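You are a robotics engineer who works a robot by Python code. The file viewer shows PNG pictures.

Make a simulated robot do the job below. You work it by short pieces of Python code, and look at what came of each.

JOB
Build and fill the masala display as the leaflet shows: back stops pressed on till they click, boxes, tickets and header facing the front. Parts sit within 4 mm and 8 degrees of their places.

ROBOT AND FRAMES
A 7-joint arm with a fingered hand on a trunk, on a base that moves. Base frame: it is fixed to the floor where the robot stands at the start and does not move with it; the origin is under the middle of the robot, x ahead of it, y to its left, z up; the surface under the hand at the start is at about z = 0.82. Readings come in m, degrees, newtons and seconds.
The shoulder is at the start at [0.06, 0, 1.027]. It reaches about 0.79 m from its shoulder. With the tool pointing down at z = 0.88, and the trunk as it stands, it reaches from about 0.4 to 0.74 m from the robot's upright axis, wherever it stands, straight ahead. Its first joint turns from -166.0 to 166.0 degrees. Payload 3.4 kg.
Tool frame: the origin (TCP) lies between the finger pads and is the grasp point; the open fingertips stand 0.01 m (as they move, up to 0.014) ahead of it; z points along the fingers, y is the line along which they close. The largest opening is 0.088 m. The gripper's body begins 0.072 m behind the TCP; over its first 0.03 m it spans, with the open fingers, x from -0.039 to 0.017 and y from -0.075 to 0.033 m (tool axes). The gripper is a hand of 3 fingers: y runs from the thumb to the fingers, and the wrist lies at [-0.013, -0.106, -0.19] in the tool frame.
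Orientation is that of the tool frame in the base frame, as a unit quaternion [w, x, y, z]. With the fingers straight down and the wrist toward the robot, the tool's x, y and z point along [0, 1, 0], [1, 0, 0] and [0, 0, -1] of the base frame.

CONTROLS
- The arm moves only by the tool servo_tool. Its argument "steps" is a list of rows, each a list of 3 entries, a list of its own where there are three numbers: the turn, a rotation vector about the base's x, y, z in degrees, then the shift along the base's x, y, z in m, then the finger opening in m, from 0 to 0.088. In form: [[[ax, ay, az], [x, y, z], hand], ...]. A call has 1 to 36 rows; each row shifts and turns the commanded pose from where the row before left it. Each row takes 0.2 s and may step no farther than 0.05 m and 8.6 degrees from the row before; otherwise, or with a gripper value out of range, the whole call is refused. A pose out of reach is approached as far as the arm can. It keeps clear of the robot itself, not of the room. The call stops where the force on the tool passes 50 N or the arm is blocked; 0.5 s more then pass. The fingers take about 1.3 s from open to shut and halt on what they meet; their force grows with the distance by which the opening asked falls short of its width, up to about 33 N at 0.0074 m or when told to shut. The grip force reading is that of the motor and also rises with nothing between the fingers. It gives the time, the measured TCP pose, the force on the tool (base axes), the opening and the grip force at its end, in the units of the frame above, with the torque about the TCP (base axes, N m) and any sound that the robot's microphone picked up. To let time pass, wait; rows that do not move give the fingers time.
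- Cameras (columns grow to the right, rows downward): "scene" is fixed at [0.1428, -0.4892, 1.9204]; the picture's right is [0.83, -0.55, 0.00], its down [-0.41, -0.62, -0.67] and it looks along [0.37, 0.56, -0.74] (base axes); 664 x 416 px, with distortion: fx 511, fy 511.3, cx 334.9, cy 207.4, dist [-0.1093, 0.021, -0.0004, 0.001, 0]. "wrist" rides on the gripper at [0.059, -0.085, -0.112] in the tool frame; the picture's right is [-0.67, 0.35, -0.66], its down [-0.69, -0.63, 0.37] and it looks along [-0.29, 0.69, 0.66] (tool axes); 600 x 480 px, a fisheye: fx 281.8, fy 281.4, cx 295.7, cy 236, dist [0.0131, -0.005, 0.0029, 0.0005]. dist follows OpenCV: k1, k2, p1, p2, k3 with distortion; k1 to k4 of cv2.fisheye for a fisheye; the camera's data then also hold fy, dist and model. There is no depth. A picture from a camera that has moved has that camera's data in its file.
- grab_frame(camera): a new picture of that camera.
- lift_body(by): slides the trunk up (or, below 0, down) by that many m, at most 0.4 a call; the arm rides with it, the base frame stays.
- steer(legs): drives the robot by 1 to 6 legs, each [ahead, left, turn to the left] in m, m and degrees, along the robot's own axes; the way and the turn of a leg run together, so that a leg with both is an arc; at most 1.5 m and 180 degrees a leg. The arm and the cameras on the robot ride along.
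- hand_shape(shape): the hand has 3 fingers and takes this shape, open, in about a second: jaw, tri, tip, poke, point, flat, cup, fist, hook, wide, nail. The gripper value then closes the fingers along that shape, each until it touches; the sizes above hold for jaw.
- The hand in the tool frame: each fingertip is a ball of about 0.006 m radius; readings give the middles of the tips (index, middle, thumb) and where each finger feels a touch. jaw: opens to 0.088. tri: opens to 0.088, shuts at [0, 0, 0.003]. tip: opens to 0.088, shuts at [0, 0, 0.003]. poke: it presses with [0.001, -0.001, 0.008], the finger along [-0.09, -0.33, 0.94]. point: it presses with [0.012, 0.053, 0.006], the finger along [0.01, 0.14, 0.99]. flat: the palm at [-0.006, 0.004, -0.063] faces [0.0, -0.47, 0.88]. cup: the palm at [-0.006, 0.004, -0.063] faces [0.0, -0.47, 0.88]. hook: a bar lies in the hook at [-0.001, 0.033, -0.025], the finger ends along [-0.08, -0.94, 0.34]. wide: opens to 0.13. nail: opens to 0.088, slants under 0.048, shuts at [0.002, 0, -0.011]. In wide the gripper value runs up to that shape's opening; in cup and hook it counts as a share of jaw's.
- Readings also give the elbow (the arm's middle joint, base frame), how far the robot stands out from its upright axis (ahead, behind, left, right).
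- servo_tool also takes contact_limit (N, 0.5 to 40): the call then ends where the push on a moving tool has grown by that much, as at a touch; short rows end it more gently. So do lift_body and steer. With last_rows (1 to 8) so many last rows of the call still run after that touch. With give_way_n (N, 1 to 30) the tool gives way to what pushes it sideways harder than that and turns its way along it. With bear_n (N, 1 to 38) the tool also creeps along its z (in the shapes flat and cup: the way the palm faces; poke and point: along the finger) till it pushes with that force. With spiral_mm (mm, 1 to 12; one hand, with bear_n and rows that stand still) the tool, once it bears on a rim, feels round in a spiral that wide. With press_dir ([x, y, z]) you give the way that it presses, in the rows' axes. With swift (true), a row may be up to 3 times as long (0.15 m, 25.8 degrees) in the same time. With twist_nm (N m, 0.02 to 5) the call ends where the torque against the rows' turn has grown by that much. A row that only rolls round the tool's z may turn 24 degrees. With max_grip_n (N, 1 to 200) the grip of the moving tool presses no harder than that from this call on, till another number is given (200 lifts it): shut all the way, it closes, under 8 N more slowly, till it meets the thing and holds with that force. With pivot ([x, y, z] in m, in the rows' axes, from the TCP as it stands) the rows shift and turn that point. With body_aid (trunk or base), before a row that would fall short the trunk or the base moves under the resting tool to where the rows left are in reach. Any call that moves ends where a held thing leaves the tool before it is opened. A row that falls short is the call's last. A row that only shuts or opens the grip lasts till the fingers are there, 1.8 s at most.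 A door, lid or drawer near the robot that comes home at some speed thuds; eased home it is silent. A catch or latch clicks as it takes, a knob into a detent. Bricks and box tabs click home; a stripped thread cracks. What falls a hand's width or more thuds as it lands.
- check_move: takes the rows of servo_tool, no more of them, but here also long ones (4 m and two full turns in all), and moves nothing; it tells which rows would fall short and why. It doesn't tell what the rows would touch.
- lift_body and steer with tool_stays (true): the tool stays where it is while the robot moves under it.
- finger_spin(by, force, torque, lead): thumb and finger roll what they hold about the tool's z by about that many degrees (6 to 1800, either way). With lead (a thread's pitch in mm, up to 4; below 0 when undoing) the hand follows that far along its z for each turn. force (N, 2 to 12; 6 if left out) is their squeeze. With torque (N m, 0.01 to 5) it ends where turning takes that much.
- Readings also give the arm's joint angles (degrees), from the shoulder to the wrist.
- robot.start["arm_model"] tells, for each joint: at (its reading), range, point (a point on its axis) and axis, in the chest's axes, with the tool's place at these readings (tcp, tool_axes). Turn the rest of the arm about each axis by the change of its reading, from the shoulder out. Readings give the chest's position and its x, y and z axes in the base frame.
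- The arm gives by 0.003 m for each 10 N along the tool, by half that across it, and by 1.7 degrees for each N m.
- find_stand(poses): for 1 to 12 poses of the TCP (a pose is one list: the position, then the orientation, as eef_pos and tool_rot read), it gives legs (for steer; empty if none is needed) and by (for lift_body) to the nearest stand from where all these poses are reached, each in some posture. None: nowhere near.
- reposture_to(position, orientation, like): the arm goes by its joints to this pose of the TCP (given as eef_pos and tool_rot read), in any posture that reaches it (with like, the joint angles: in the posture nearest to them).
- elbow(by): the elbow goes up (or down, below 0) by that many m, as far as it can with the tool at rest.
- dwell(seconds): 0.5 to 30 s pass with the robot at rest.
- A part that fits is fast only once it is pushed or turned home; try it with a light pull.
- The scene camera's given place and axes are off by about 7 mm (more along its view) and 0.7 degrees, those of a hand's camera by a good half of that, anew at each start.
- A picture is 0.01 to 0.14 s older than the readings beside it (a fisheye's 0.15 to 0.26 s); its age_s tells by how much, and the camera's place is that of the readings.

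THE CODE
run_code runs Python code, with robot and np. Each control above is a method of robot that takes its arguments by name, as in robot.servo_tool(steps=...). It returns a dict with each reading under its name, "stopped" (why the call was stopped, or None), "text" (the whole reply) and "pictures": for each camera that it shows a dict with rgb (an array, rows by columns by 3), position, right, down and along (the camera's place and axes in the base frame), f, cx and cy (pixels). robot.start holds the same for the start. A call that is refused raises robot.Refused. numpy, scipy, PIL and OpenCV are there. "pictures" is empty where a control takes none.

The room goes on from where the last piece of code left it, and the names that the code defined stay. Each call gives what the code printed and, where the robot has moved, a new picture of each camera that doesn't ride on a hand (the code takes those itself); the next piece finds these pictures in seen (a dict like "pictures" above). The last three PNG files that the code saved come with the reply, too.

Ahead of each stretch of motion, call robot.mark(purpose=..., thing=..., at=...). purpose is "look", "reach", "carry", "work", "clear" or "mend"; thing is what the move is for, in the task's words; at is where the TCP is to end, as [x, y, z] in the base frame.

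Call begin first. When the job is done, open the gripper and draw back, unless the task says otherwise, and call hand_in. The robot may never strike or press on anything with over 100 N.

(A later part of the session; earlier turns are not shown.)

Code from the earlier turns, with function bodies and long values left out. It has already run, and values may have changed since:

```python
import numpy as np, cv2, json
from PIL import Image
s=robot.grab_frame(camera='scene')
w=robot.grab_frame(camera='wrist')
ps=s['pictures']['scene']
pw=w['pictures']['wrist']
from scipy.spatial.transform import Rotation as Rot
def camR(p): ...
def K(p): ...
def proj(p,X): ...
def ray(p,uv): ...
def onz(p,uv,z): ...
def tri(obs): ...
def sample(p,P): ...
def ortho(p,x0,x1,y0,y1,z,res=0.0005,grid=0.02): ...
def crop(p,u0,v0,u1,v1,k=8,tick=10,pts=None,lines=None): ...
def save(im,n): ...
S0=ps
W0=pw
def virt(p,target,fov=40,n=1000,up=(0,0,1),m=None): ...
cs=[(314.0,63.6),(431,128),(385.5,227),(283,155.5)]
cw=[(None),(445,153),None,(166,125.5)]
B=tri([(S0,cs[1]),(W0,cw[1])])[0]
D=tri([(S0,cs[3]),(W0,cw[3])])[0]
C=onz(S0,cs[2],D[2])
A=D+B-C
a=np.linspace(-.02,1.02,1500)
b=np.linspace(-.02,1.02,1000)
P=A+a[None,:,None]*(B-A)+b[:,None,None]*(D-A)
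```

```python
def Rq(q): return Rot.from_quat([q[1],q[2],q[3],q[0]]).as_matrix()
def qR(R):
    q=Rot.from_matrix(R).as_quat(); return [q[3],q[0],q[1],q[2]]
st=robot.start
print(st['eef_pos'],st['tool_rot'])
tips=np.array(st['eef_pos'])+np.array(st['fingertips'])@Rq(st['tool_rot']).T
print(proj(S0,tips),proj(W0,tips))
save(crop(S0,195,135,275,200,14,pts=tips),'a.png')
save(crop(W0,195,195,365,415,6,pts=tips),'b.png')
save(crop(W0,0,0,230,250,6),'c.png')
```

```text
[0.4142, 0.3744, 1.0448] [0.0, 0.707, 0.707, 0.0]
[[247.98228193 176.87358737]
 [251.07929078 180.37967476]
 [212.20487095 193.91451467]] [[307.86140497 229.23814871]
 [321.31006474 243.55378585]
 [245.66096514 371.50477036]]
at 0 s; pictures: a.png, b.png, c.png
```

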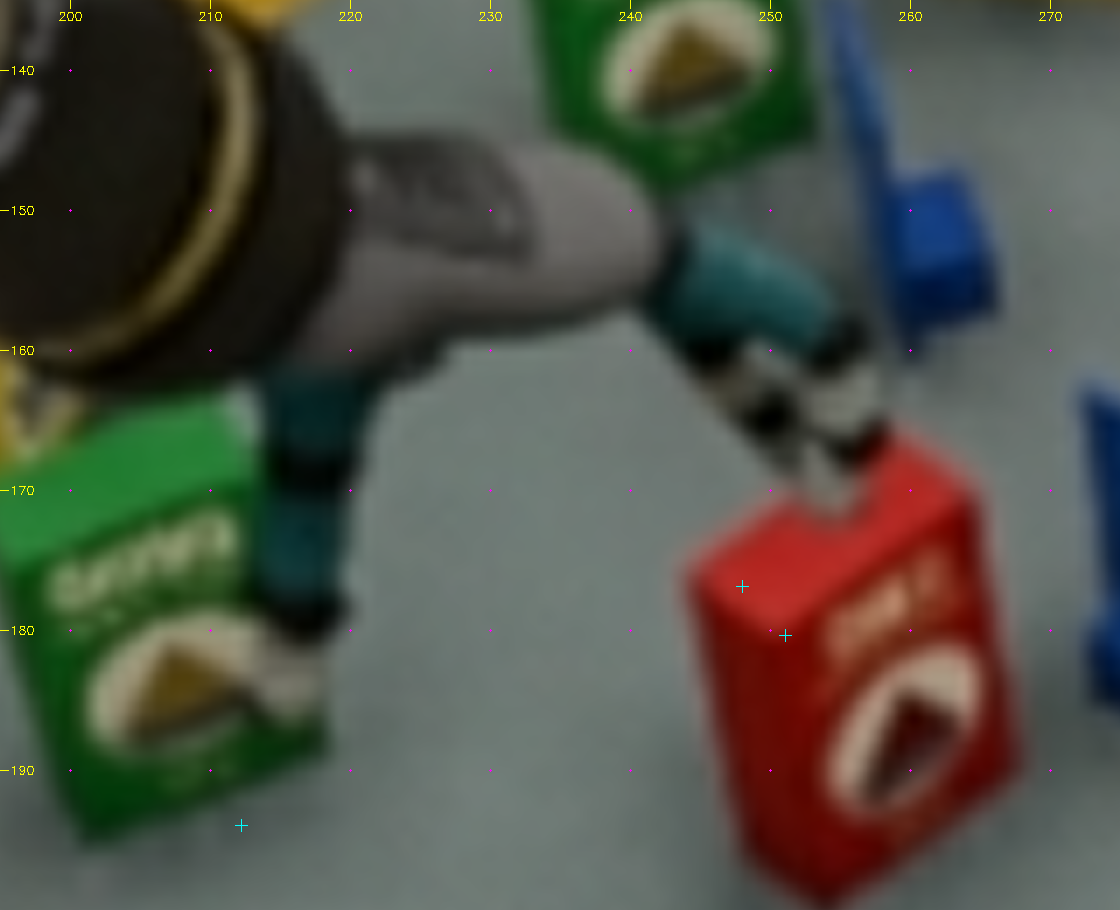

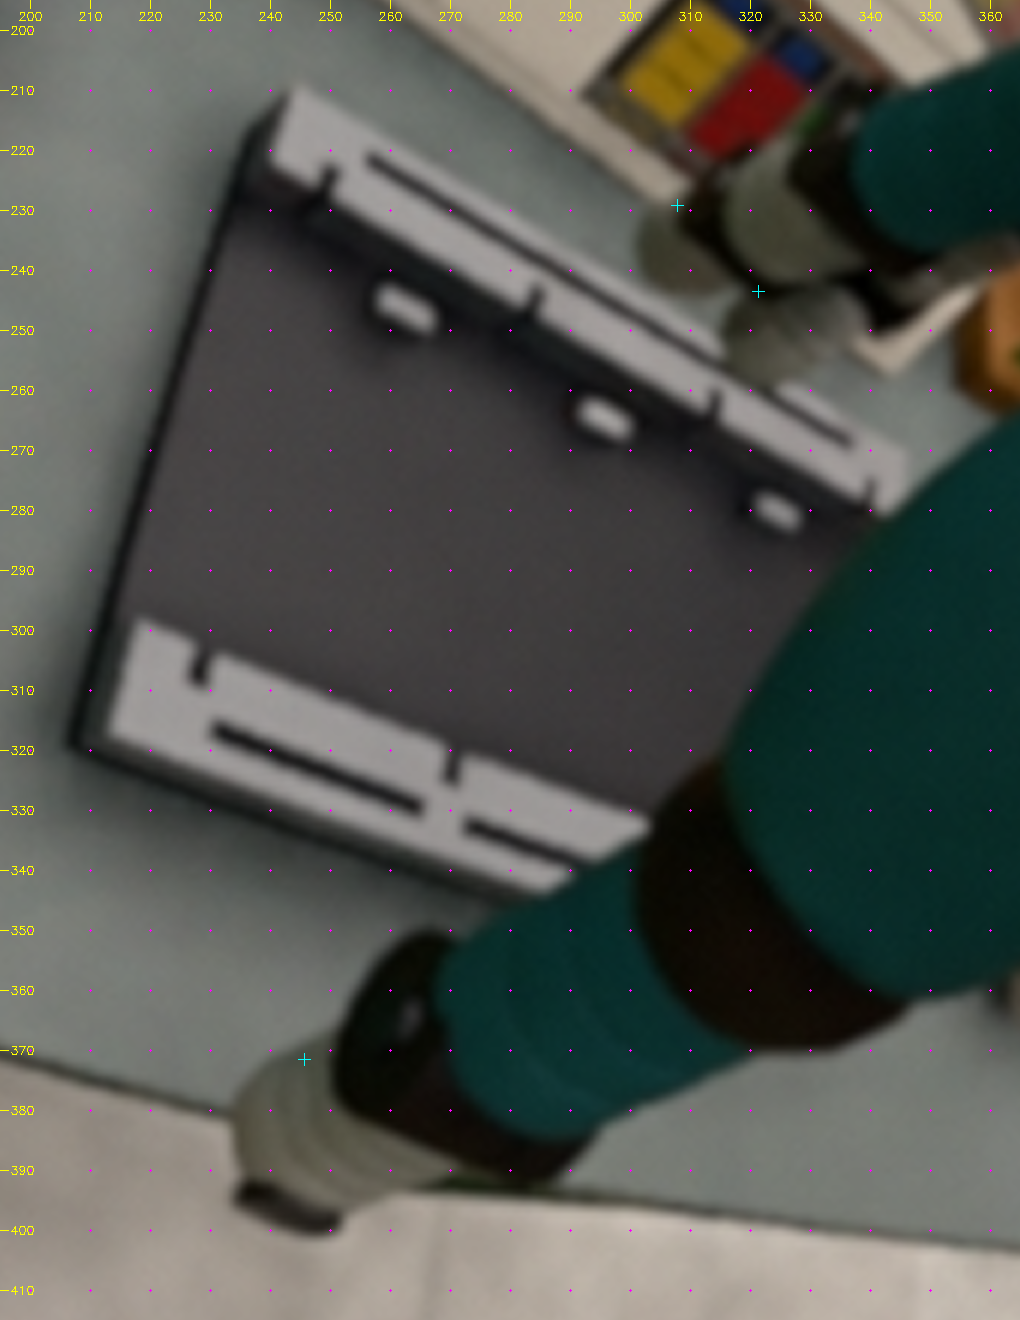

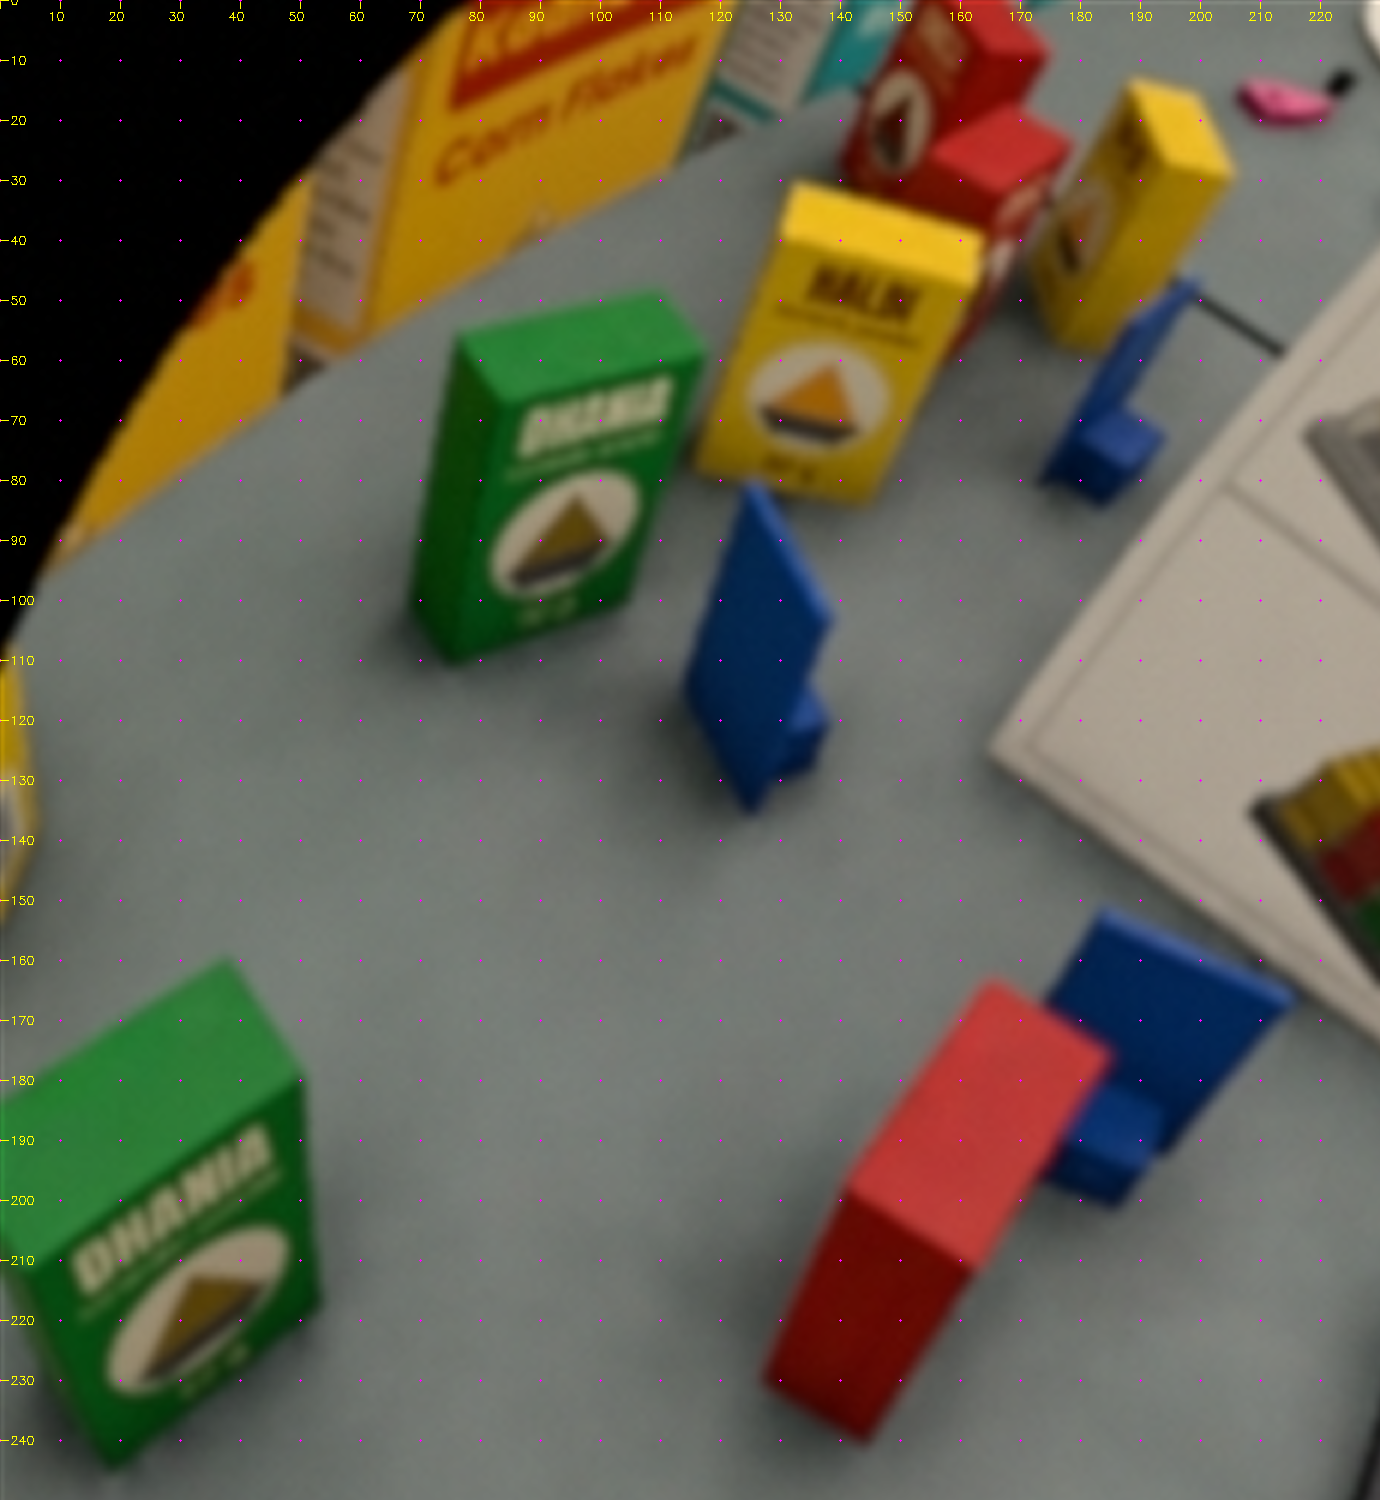

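```python
from scipy.optimize import least_squares
def corr(p,c):
    # c: rotation (cam axes, rad) and shift (cam axes, m)
    R=camR(p); U,_,Vt=np.linalg.svd(R); R=U@Vt
    R2=R@Rot.from_rotvec(c[:3]).as_matrix(); q=dict(p); q['position']=p['position']+R@c[3:6]
    q['right'],q['down'],q['along']=R2[:,0],R2[:,1],R2[:,2]; return q
M={ 'bBL':((306.3,190.2),(244.3,209.3)),'bFL':((300.6,195.2),(239.6,222.0)),'bBR':((370.8,228.8),(346.2,270.5)),'bFR':((365.2,235.0),(343.0,281.0)),
'hL':((310.6,195.5),(256.2,221.3)),'hR':((361.6,226.4),(337.0,268.9)),'s1':((310.0,207.2),(262.6,246.3)),'s2':((328.3,218.7),(295.8,264.7)),'s3':((347.3,230.4),(324.6,280.2)),
'fBL':((271.3,220.3),(217.7,297.8)),'fFL':((265.3,225.8),(212.8,317.8)),'t1L':((272.8,227.7),(230.5,316.3)),'t1R':((288.2,237.8),(265.3,329.8)),'t2L':((291.2,239.7),(272.3,332.3)),
'G2bl':((231,125.5),(76,55.5)),'G2br':((247.5,120.3),(110,48.5)),'G2fr':((250,124.5),(117.5,58)),'G2fr0':((253.3,145),(105,100)),
'Y2bl':((260.7,107.5),(132,30.3)),'Y2br':((278,108.7),(164,39)),'Y2fr':((276.3,114.8),(162,47.5)),'Y2fl':((258.7,113),(130,39.5)),
'R1a':((244,175.5),(141,198)),'R1b':((250.5,180),(162.5,211.5)),'R1c':((264.7,170),(185.5,175.5)),'R1d':((258.8,165.7),(165,163)),'R1b0':((254,200.3),(144.3,240.5)),
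'S1l':((272.3,162.5),(183.5,152)),'S1r':((286,167.5),(215.5,166)),'LD':((282.5,155.0),(164.5,124.5)),'LB':((431,128),(445,153)),'pink':((349.5,71),(214,17)),
'G1fl0':((201.5,195.5),(18.5,245)),'G1fr0':((218.3,188.8),(53.5,217.5))}
names=list(M)
tipS={0:(251.3,166.8),1:(254.5,170.0),2:(215.6,184.0)}; tipW={0:(308.3,236.3),1:(323,251.5),2:(245,384.5)}
def res(x):
    a=corr(S0,x[:6]); b=corr(W0,x[6:12]); X=x[12:].reshape(-1,3)
    r=[(proj(a,X)-np.array([M[n][0] for n in names])).ravel()/0.5,(proj(b,X)-np.array([M[n][1] for n in names])).ravel()/0.7]
    r+=[(proj(a,tips)-np.array(list(tipS.values()))).ravel()/1.0,(proj(b,tips)-np.array(list(tipW.values()))).ravel()/1.5]
    r+=[x[:3]/0.012,x[3:6]/0.007,x[6:9]/0.007,x[9:12]/0.004]
    return np.concatenate(r)
X0=np.array([tri([(S0,M[n][0]),(W0,M[n][1])])[0] for n in names])
o=least_squares(res,np.r_[np.zeros(12),X0.ravel()],loss='soft_l1')
cS=o.x[:6]; cW=o.x[6:12]; print(np.degrees(cS[:3]),cS[3:],np.degrees(cW[:3]),cW[3:])
Sc=corr(S0,cS); Wc=corr(W0,cW)
PT={}
for n,X in zip(names,o.x[12:].reshape(-1,3)):
    PT[n]=X; print(n,np.round(X,4),np.round(proj(Sc,X)-M[n][0],1),np.round(proj(Wc,X)-M[n][1],1))
print(proj(Sc,tips),proj(Wc,tips))
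```

```text
[-1.13335565 -0.25008315 -0.11558295] [-2.60698824e-03  4.00172222e-05  1.01860769e-03] [ 0.17270741 -0.19631475  0.1095812 ] [ 0.00036825 -0.00453887  0.00296211]
bBL [0.6236 0.3987 0.8463] [-0.  0.] [ 0. -0.]
bFL [0.6003 0.3918 0.8452] [-0.   0.1] [ 0.  -0.1]
bBR [0.6937 0.1799 0.8483] [-0.  0.] [ 0. -0.]
bFR [0.6722 0.1748 0.8427] [ 0.1 -0.2] [-0.1  0.3]
hL [0.6224 0.3732 0.8474] [-0.   0.1] [ 0.  -0.1]
hR [0.6787 0.2012 0.8473] [ 0.  -0.1] [-0.1  0.1]
s1 [0.6007 0.3411 0.8415] [ 0. -0.] [-0.  0.]
s2 [0.6209 0.2777 0.8415] [ 0.  -0.1] [-0.   0.1]
s3 [0.641  0.2144 0.8421] [ 0.  -0.1] [-0.   0.1]
fBL [0.4853 0.3551 0.8467] [ 0.1 -0.1] [-0.1  0.1]
fFL [0.4609 0.3465 0.8468] [-0.3  0.3] [ 0.2 -0.3]
t1L [0.4761 0.3289 0.8484] [ 0.2 -0.2] [-0.1  0.2]
t1R [0.4933 0.2768 0.847 ] [-0.  0.] [ 0. -0.]
t2L [0.4965 0.2662 0.848 ] [-0.  0.] [ 0. -0.]
G2bl [0.5464 0.7194 0.9021] [-0.1 -0.3] [0.  0.2]
G2br [0.6004 0.712  0.9026] [-0.  -0.2] [0.  0.2]
G2fr [0.5967 0.6867 0.904 ] [0. 0.] [-0. -0.]
G2fr0 [0.596  0.6841 0.822 ] [ 0.  -0.2] [-0.   0.2]
Y2bl [0.6639 0.7429 0.9038] [0.1 0.2] [-0.  -0.2]
Y2br [0.7063 0.7042 0.9044] [0.1 0.5] [-0.  -0.5]
Y2fr [0.6899 0.6874 0.9003] [-0. -0.] [0.  0.1]
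Y2fl [0.6459 0.7223 0.9026] [0.1 0.3] [-0.  -0.3]
R1a [0.4801 0.4952 0.9046] [-0.1  0.2] [ 0.1 -0.1]
R1b [0.4875 0.4698 0.9039] [-0.1  0.2] [ 0.1 -0.2]
R1c [0.5404 0.4828 0.9057] [ 0.1 -0.4] [-0.1  0.2]
R1d [0.5352 0.5105 0.9019] [ 0.  -0.1] [-0.  0.]
R1b0 [0.4877 0.47   0.8203] [-0.  0.] [ 0. -0.]
S1l [0.5787 0.5121 0.8893] [-0.   0.1] [ 0.  -0.1]
S1r [0.6013 0.4711 0.8899] [-0.   0.2] [ 0.1 -0.1]
LD [0.6508 0.5897 0.8226] [ 0.  -0.1] [-0.   0.1]
LB [0.8895 0.211  1.0864] [0.  0.1] [ 0.  -0.1]
pink [1.0891 0.8561 0.8215] [-0.  -0.1] [0.  0.2]
G1fl0 [0.3668 0.5757 0.8176] [-0.1  0. ] [ 0.1 -0. ]
G1fr0 [0.4207 0.5708 0.8198] [ 0.2 -0.1] [-0.1  0.1]
[[251.21248169 166.56447117]
 [254.32045331 170.08134882]
 [215.45705773 183.59990755]] [[308.45453095 237.03399197]
 [322.14076906 251.32327789]
 [245.46508081 384.00733284]]
at 0 s; pictures: none, as the robot has not moved
```

```python
save(ortho(Sc,0.28,1.1,0.38,0.95,0.903,0.0006,0.05),'a.png')
save(ortho(Wc,0.28,1.1,0.38,0.95,0.903,0.0006,0.05),'b.png')
save(ortho(Sc,0.2,1.2,-0.35,1.0,0.82,0.001,0.05),'c.png')
```

```text
at 0 s; pictures: a.png, b.png, c.png
```

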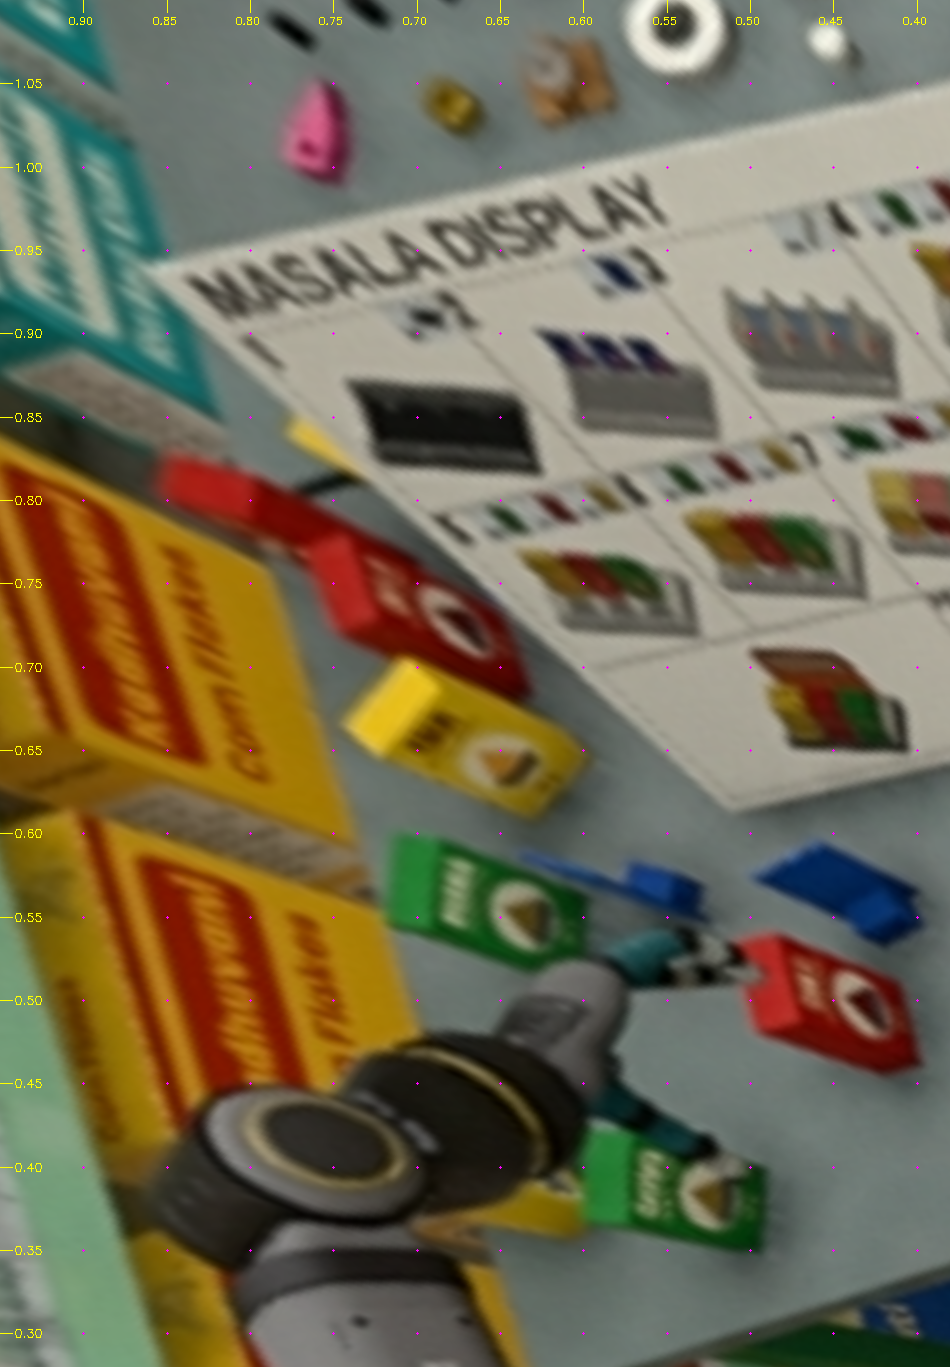

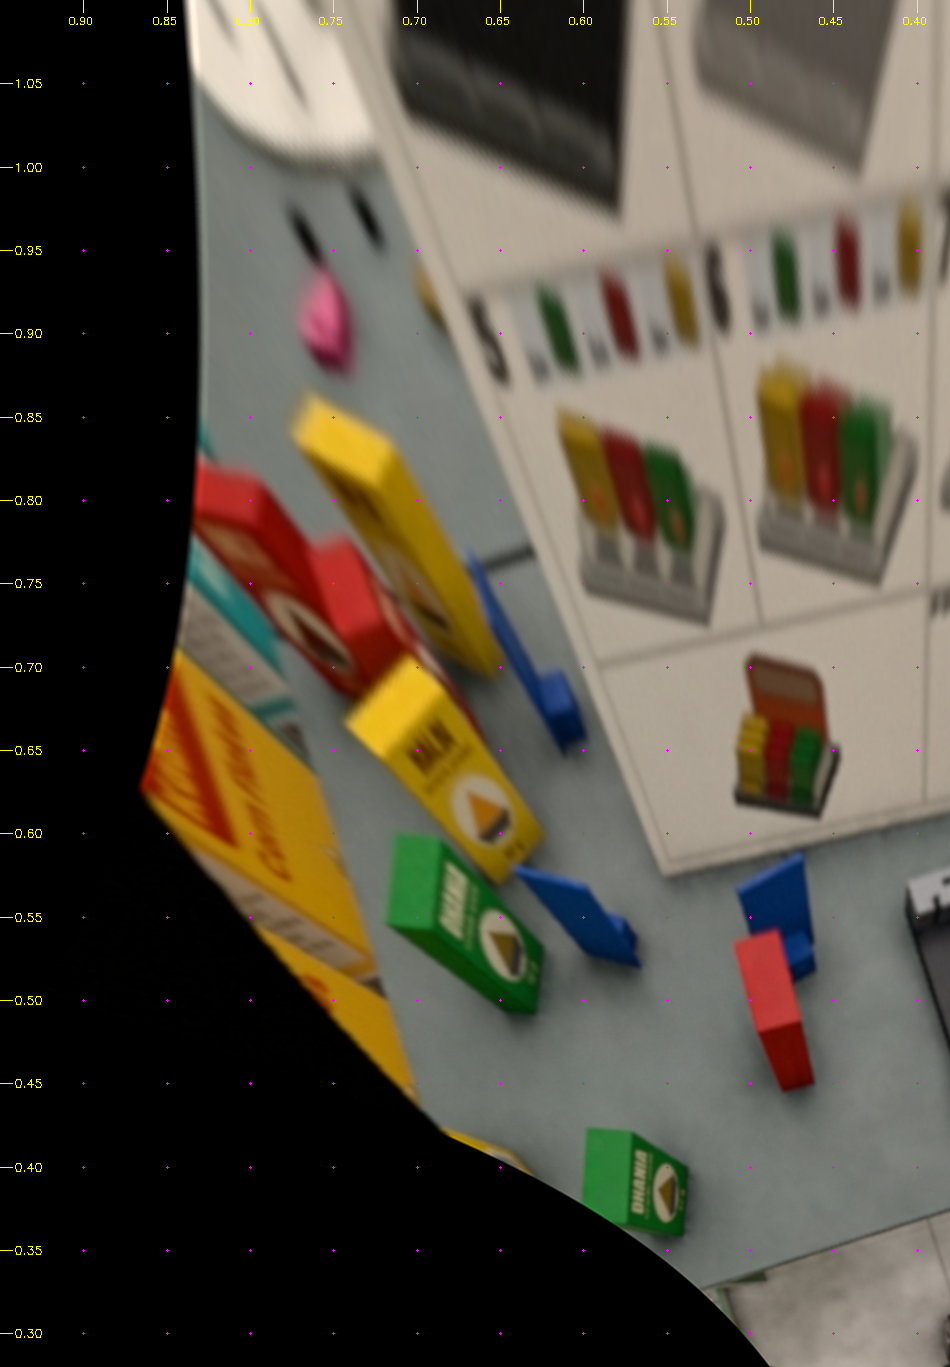

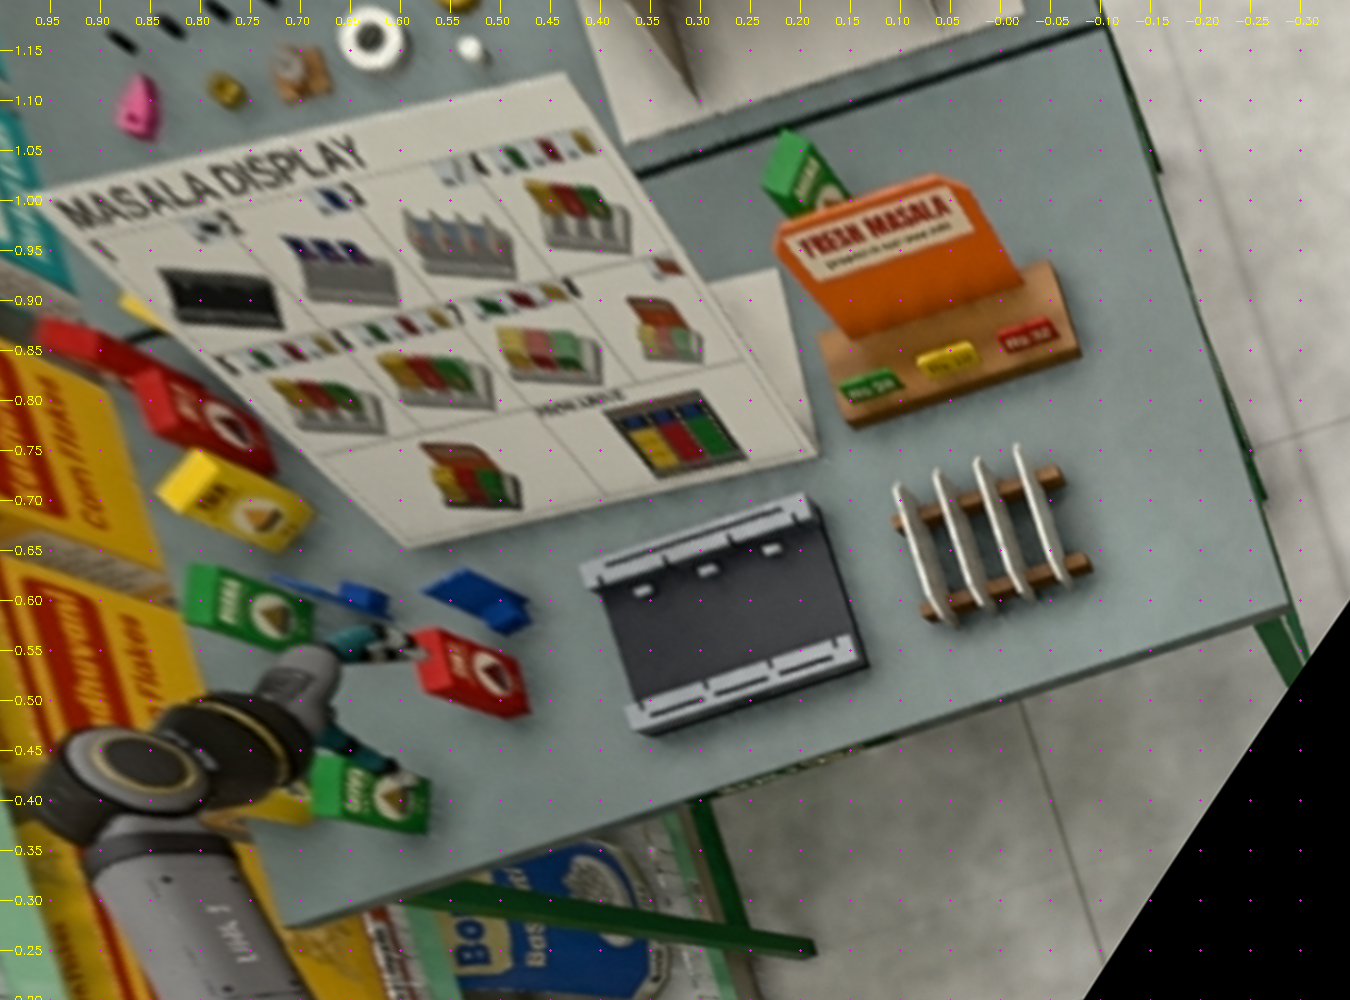

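```python
am=robot.start['arm_model']
AT=np.array(am['at']); RG=np.array(am['range']); JP=np.array(am['point']); JA=np.array(am['axis']); JA/=np.linalg.norm(JA,axis=1,keepdims=True)
TCP0=np.array(am['tcp']); U_,_,V_=np.linalg.svd(np.array(am['tool_axes']).T); TR0=U_@V_
def rod(a,t):
    Kx=np.array([[0,-a[2],a[1]],[a[2],0,-a[0]],[-a[1],a[0],0]]); return np.eye(3)+np.sin(t)*Kx+(1-np.cos(t))*Kx@Kx
def fk(q):
    R=np.eye(3); t=np.zeros(3); pts=[]; axs=[]
    for i in range(7):
        pts.append(R@JP[i]+t); axs.append(R@JA[i])
        Ri=rod(JA[i],np.radians(q[i]-AT[i])); t=R@(JP[i]-Ri@JP[i])+t; R=R@Ri
    return R@TCP0+t,R@TR0,np.array(pts),np.array(axs)
p,R,pts,axs=fk(np.zeros(7)); print(np.round(pts,4),np.round(axs,3),p,np.round(R,3))
ch=np.array(st['chest position'])
p,R,pts,axs=fk(AT)
L=[(pts[i]+ch,pts[i+1]+ch) for i in range(6)]+[((0,0,0),(0,0,1.5))]
for z in (0.0,0.25):
    c=np.array([[.25,.25,z],[.25,-.25,z],[-.25,-.25,z],[-.25,.25,z]]); L+=[(c[i],c[(i+1)%4]) for i in range(4)]
th=np.linspace(0,2*np.pi,13)
c=np.c_[0.06+0.07*np.cos(th),0.07*np.sin(th),np.full(13,0.82)]; L+=[(c[i],c[i+1]) for i in range(12)]
save(crop(Sc,0,100,330,416,4,20,lines=L),'a.png')
save(crop(Wc,0,240,300,480,4,20,lines=L[7:15]),'b.png')
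for n,uv in dict(legFL=(222,313),legFR=(437,415)).items(): print(n,onz(Sc,uv,0))
save(crop(Sc,0,0,330,230,4,20),'c.png')
```

```text
[[ 6.050e-02 -1.100e-03 -1.532e-01]
 [ 6.060e-02 -1.300e-03  3.000e-04]
 [ 6.070e-02 -1.400e-03  7.840e-02]
 [ 9.510e-02 -1.700e-03  2.606e-01]
 [ 6.090e-02 -1.800e-03  3.600e-01]
 [ 6.110e-02 -2.000e-03  5.713e-01]
 [ 6.110e-02 -2.200e-03  6.413e-01]] [[-0.001  0.001 -1.   ]
 [-0.     1.     0.001]
 [ 0.001 -0.001  1.   ]
 [ 0.     1.     0.001]
 [ 0.001 -0.001  1.   ]
 [ 0.     1.     0.001]
 [ 0.001 -0.001  1.   ]] [0.09087424 0.01034239 0.78657872] [[ 0.    -0.798  0.602]
 [ 1.    -0.001 -0.001]
 [ 0.001  0.602  0.798]]
legFL [0.33084558 0.68387149 0.        ]
legFR [ 0.81284615 -0.15480329  0.        ]
at 0 s; pictures: a.png, b.png, c.png
```

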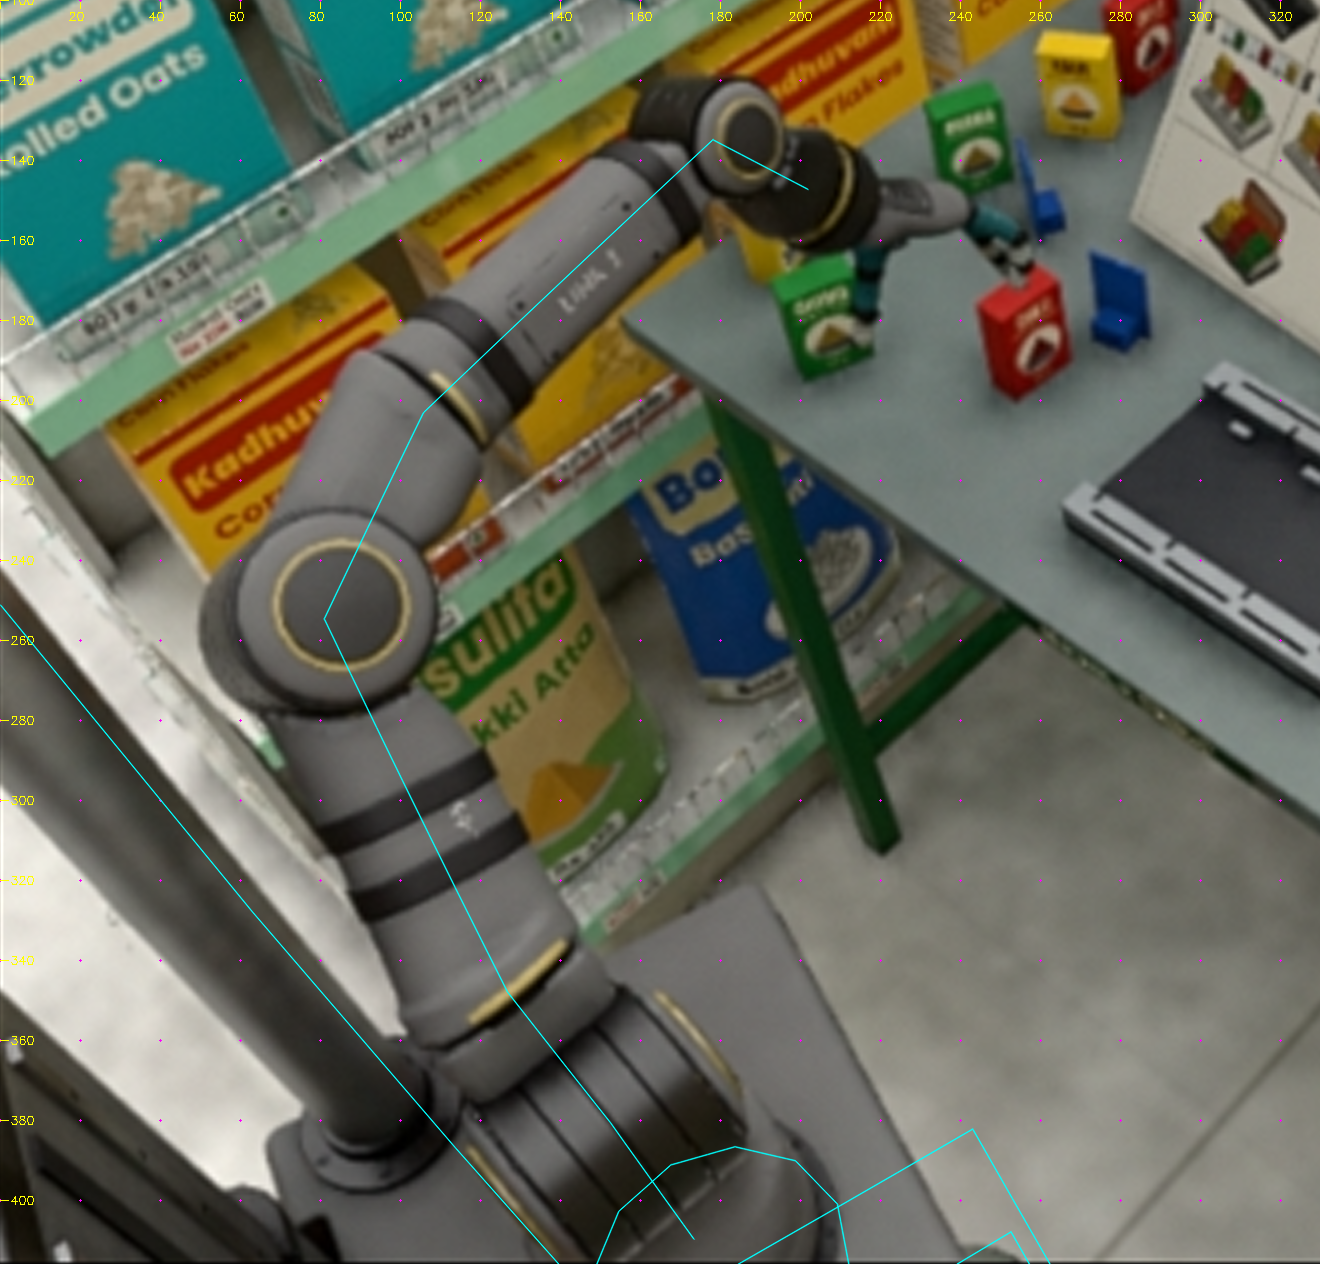

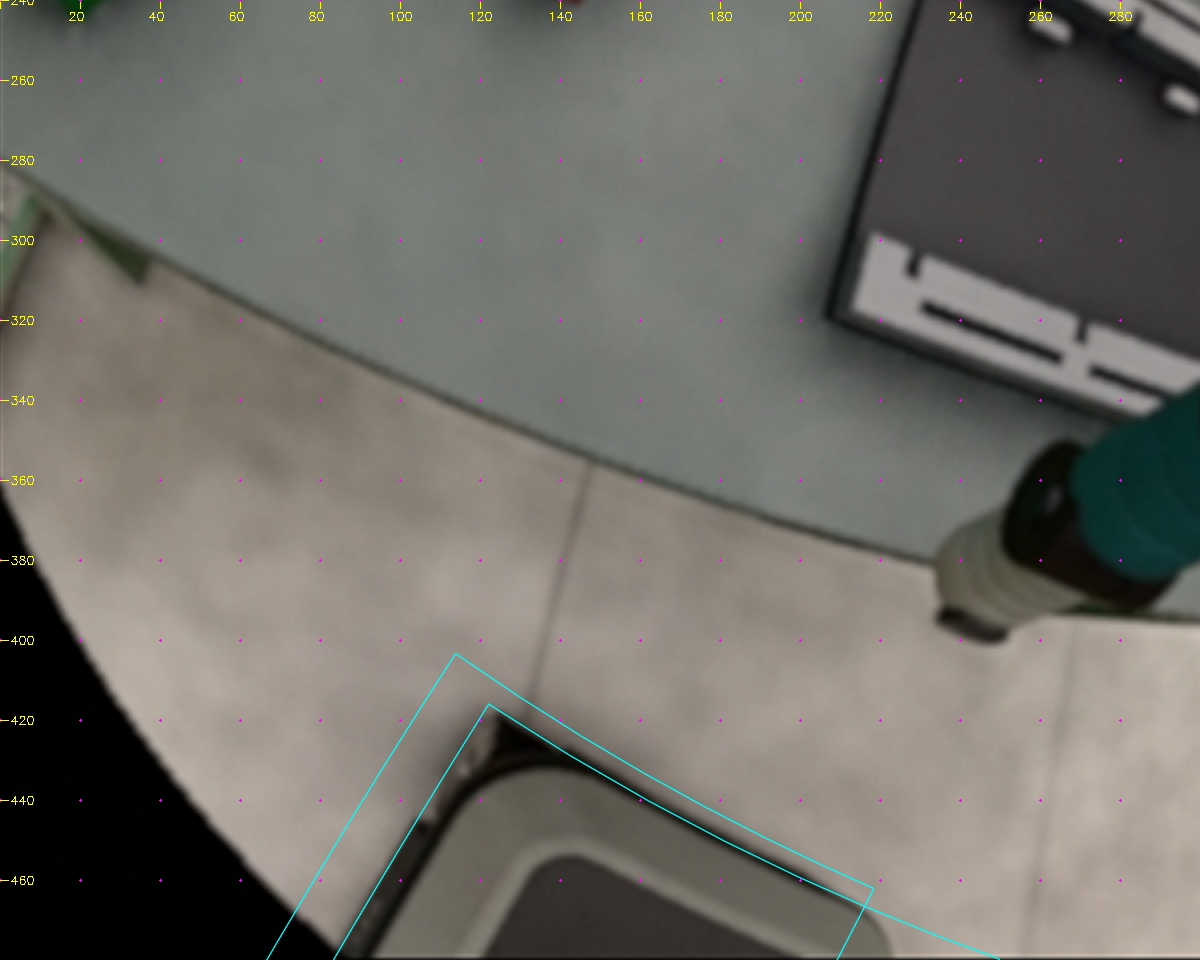

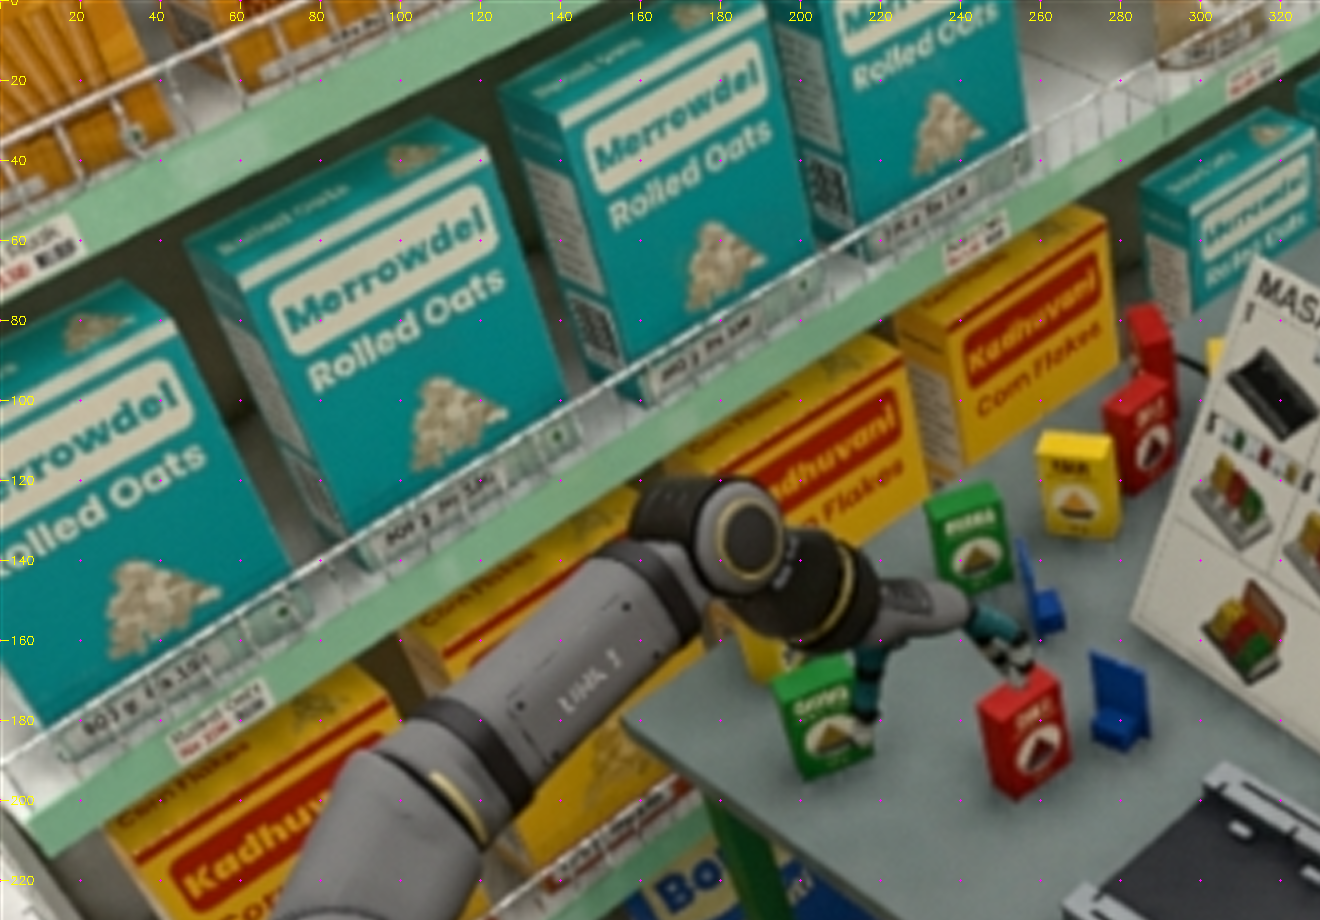

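```python
YT=np.radians(17.75); RT=Rot.from_euler('z',YT).as_matrix()
def toT(X): return np.asarray(X)@RT
def fromT(X): return np.asarray(X)@RT.T
np.set_printoptions(precision=4,suppress=True,linewidth=160)
for z in (0.6,0.65,0.7,0.75,0.8,0.85): print(z,onz(Sc,(188,321),z),onz(Sc,(241,416),z),onz(Sc,(150,337),z))
print('leg',toT(onz(Sc,(222,313),0)))
print('shelf foot',toT(onz(Sc,(195,296),0)),toT(onz(Sc,(160,331),0)))
# corn flakes box left edge bottom / top
print(toT(tri([(Sc,(241.5,116.5)),(Wc,(59.5,56))])[0]),tri([(Sc,(241.5,116.5)),(Wc,(59.5,56))])[1])
for z in (0.8,0.9,1.0): print('shelf lip',z,toT(onz(Sc,(14,214),z)),toT(onz(Sc,(220,72),z)))
def Rtool(yaw,tx=0,ty=0):
    # yaw: heading of tool y in the table frame (deg); tx>0: fingers lean toward +y of tool; ty>0: fingers lean toward +x of tool
    R0=np.array([[0,1,0],[1,0,0],[0,0,-1.]])
    return Rot.from_euler('z',YT+np.radians(yaw)).as_matrix()@R0@Rot.from_euler('y',ty,degrees=True).as_matrix()@Rot.from_euler('x',-tx,degrees=True).as_matrix()
print(Rtool(-17.75,20,0))
for n,(P,R) in dict(R3=((0.806,0.826,0.897),Rtool(-25)),Y3=((0.836,0.742,0.897),Rtool(-40)),R3t=((0.806,0.826,0.897),Rtool(-25,0,30)),G3=((0.97,0.16,0.897),Rtool(37))).items():
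    print(n,robot.find_stand(poses=[list(P)+qR(R)])['text'])
v=virt(Wc,(0.78,0.72,0.86),35,1100); save(crop(v,0,0,1100,1100,1,50),'a.png'); V1=v
```

```text
0.6 [0.1756 0.3478 0.6   ] [0.1804 0.0168 0.6   ] [0.0613 0.3593 0.6   ]
0.65 [0.1743 0.3162 0.65  ] [ 0.1789 -0.0023  0.65  ] [0.0643 0.3272 0.65  ]
0.7 [0.173  0.2846 0.7   ] [ 0.1774 -0.0214  0.7   ] [0.0673 0.2951 0.7   ]
0.75 [0.1717 0.2529 0.75  ] [ 0.1759 -0.0405  0.75  ] [0.0704 0.263  0.75  ]
0.8 [0.1704 0.2213 0.8   ] [ 0.1745 -0.0596  0.8   ] [0.0734 0.231  0.8   ]
0.85 [0.1691 0.1896 0.85  ] [ 0.173  -0.0787  0.85  ] [0.0764 0.1989 0.85  ]
leg [0.5236 0.5505 0.    ]
shelf foot [0.5057 0.7049 0.    ] [0.2961 0.6903 0.    ]
[0.9408 0.7152 0.7043] [array([0.5, 1.7]), array([-0.2, -2.7])]
shelf lip 0.8 [0.1199 0.8482 0.8   ] [1.01   0.8914 0.8   ]
shelf lip 0.9 [0.1079 0.7272 0.9   ] [0.9185 0.7665 0.9   ]
shelf lip 1.0 [0.0959 0.6061 1.    ] [0.8271 0.6416 1.    ]
[[ 0.      0.9397  0.342 ]
 [ 1.      0.      0.    ]
 [ 0.      0.342  -0.9397]]
R3 legs: [[0.375, 0.375, 0.0], [0.0, 0.0, 15.0]]
by: -0.1
Y3 legs: [[0.375, 0.375, 0.0], [0.0, 0.0, 15.0]]
by: -0.1
R3t legs: [[0.375, 0.375, 0.0], [0.0, 0.0, 15.0]]
by: -0.1
G3 legs: [[0.45, 0.0, 0.0], [0.0, 0.0, 15.0]]
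by: -0.1
at 0 s; pictures: scene, a.png
```

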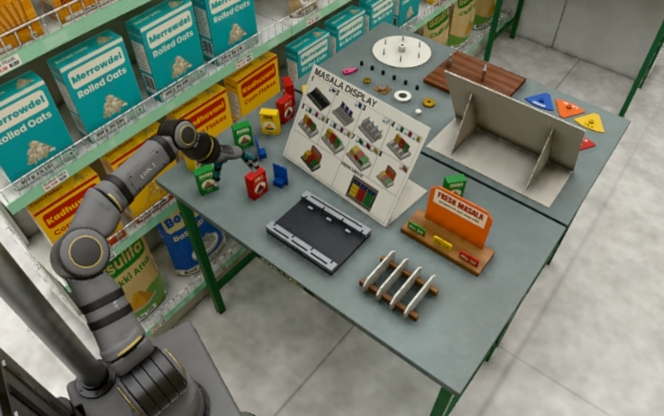

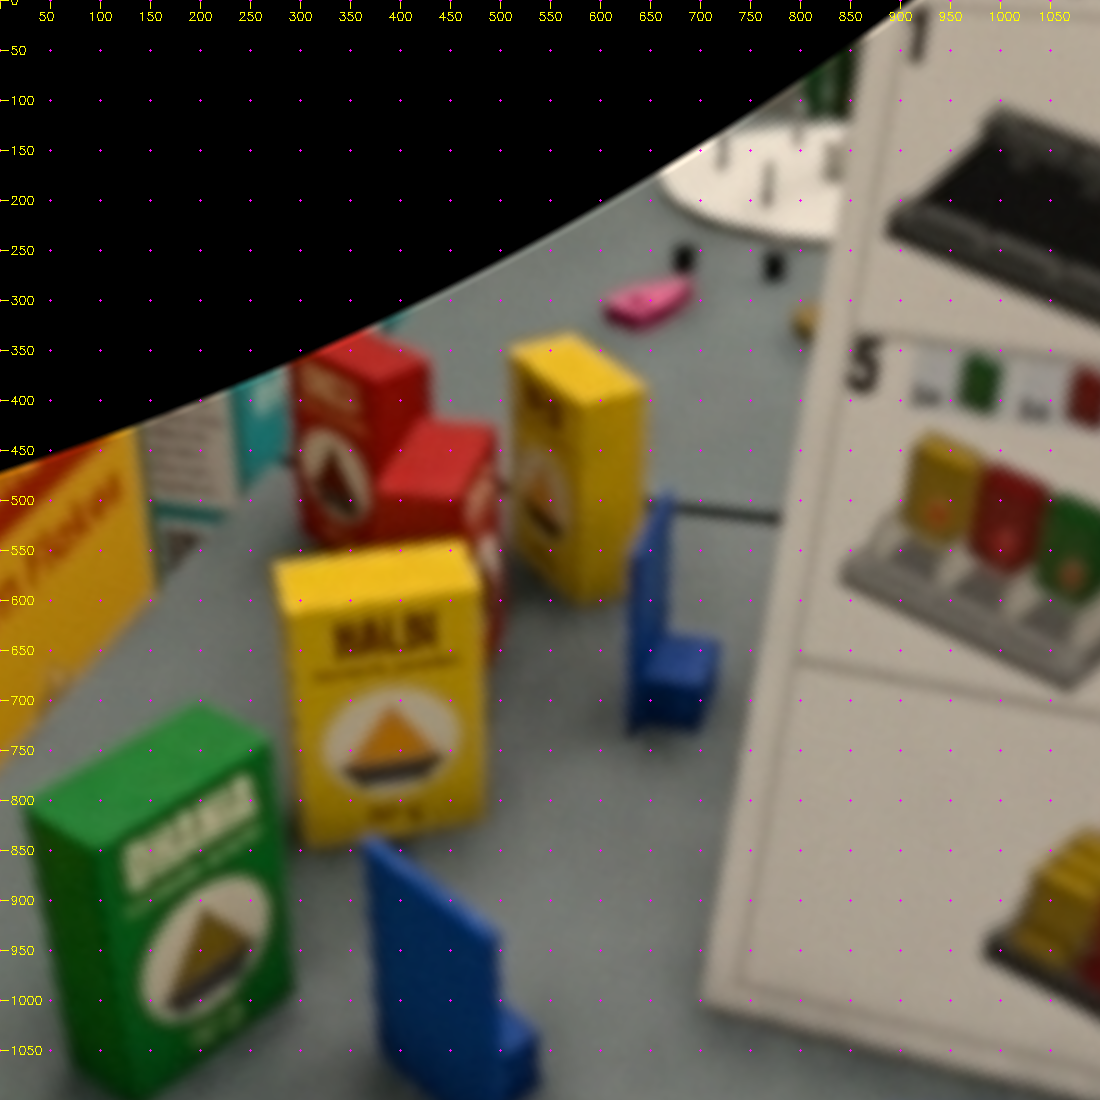

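```python
def show(n,X): print(n,np.round(X,4),'T',np.round(toT(X),4))
show('S3 near plate bottom',onz(V1,(630,735),0.82)); show('S3 foot near bottom R',onz(V1,(700,731),0.82)); show('S3 top near',onz(V1,(638,545),0.8895)); show('S3 top far',onz(V1,(668,490),0.8895))
show('S2 top far',onz(V1,(375,840),0.8895)); show('S2 top near',onz(V1,(495,937),0.8895))
show('S2 top far s',onz(Sc,(254.7,134.5),0.8895)); show('S2 bottom near s',onz(Sc,(260,160.5),0.82)); show('S2 bottom near w',onz(Wc,(125.5,135.5),0.82))
show('S1',PT['S1l']);show('S1',PT['S1r'])
for n,uv in dict(fl=(273.2,185.5),fr=(281,188.3),pr=(287.6,184.3)).items(): show('S1 foot bottom '+n,onz(Sc,uv,0.82))
Rt=Rq(st['tool_rot']); p0=np.array(st['eef_pos'])
def onplane(p,uv,P0,n):
    v=ray(p,uv); return p['position']+v*((P0-p['position'])@n/(v@n))
for n,uv,x in [('th1',(216.5,178.5),0),('th2',(216.5,168.5),0),('th3',(217,161),0),('m1',(256,166.5),-.009),('m2',(255,160.3),-.009),('m3',(243,153.5),-.009)]:
    print(n,(onplane(Sc,uv,p0+Rt[:,0]*x,Rt[:,0])-p0)@Rt)
for n,uv,x in [('th1',(264,372),0),('th2',(322,348),0),('th3',(421,280),0),('i1',(315,232),.005),('i2',(337,224),.005),('i3',(390,205),.005)]:
    print(n,(onplane(Wc,uv,p0+Rt[:,0]*x,Rt[:,0])-p0)@Rt)
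v=virt(Wc,(0.59,0.49,0.85),22,900); save(crop(v,0,0,900,900,1,50),'a.png')
save(crop(Sc,245,128,295,195,18,5),'b.png')
```

```text
S3 near plate bottom [0.7488 0.6686 0.82  ] T [0.917  0.4085 0.82  ]
S3 foot near bottom R [0.7633 0.6501 0.82  ] T [0.9252 0.3865 0.82  ]
S3 top near [0.7534 0.6702 0.8895] T [0.9219 0.4086 0.8895]
S3 top far [0.7913 0.6806 0.8895] T [0.9612 0.407  0.8895]
S2 top far [0.5929 0.6507 0.8895] T [0.763  0.4389 0.8895]
S2 top near [0.5801 0.607  0.8895] T [0.7375 0.4013 0.8895]
S2 top far s [0.5934 0.6522 0.8895] T [0.764  0.4402 0.8895]
S2 bottom near s [0.5807 0.6092 0.82  ] T [0.7388 0.4031 0.82  ]
S2 bottom near w [0.5812 0.6082 0.82  ] T [0.7389 0.402  0.82  ]
S1 [0.5787 0.5121 0.8893] T [0.7073 0.3113 0.8893]
S1 [0.6013 0.4711 0.8899] T [0.7163 0.2654 0.8899]
S1 foot bottom fl [0.5632 0.4914 0.82  ] T [0.6862 0.2963 0.82  ]
S1 foot bottom fr [0.577  0.4685 0.82  ] T [0.6924 0.2703 0.82  ]
S1 foot bottom pr [0.6015 0.4719 0.82  ] T [0.7167 0.2661 0.82  ]
th1 [ 0.     -0.0442 -0.0136]
th2 [ 0.     -0.0385 -0.0437]
th3 [ 0.     -0.0332 -0.065 ]
m1 [-0.009   0.0561 -0.0063]
m2 [-0.009   0.0561 -0.0271]
m3 [-0.009   0.0292 -0.0632]
th1 [ 0.     -0.0432 -0.0093]
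th2 [ 0.     -0.0336 -0.0395]
th3 [ 0.     -0.0138 -0.0772]
i1 [ 0.005   0.0517 -0.003 ]
i2 [ 0.005   0.0466 -0.0236]
i3 [ 0.005   0.0369 -0.0616]
at 0 s; pictures: a.png, b.png
```

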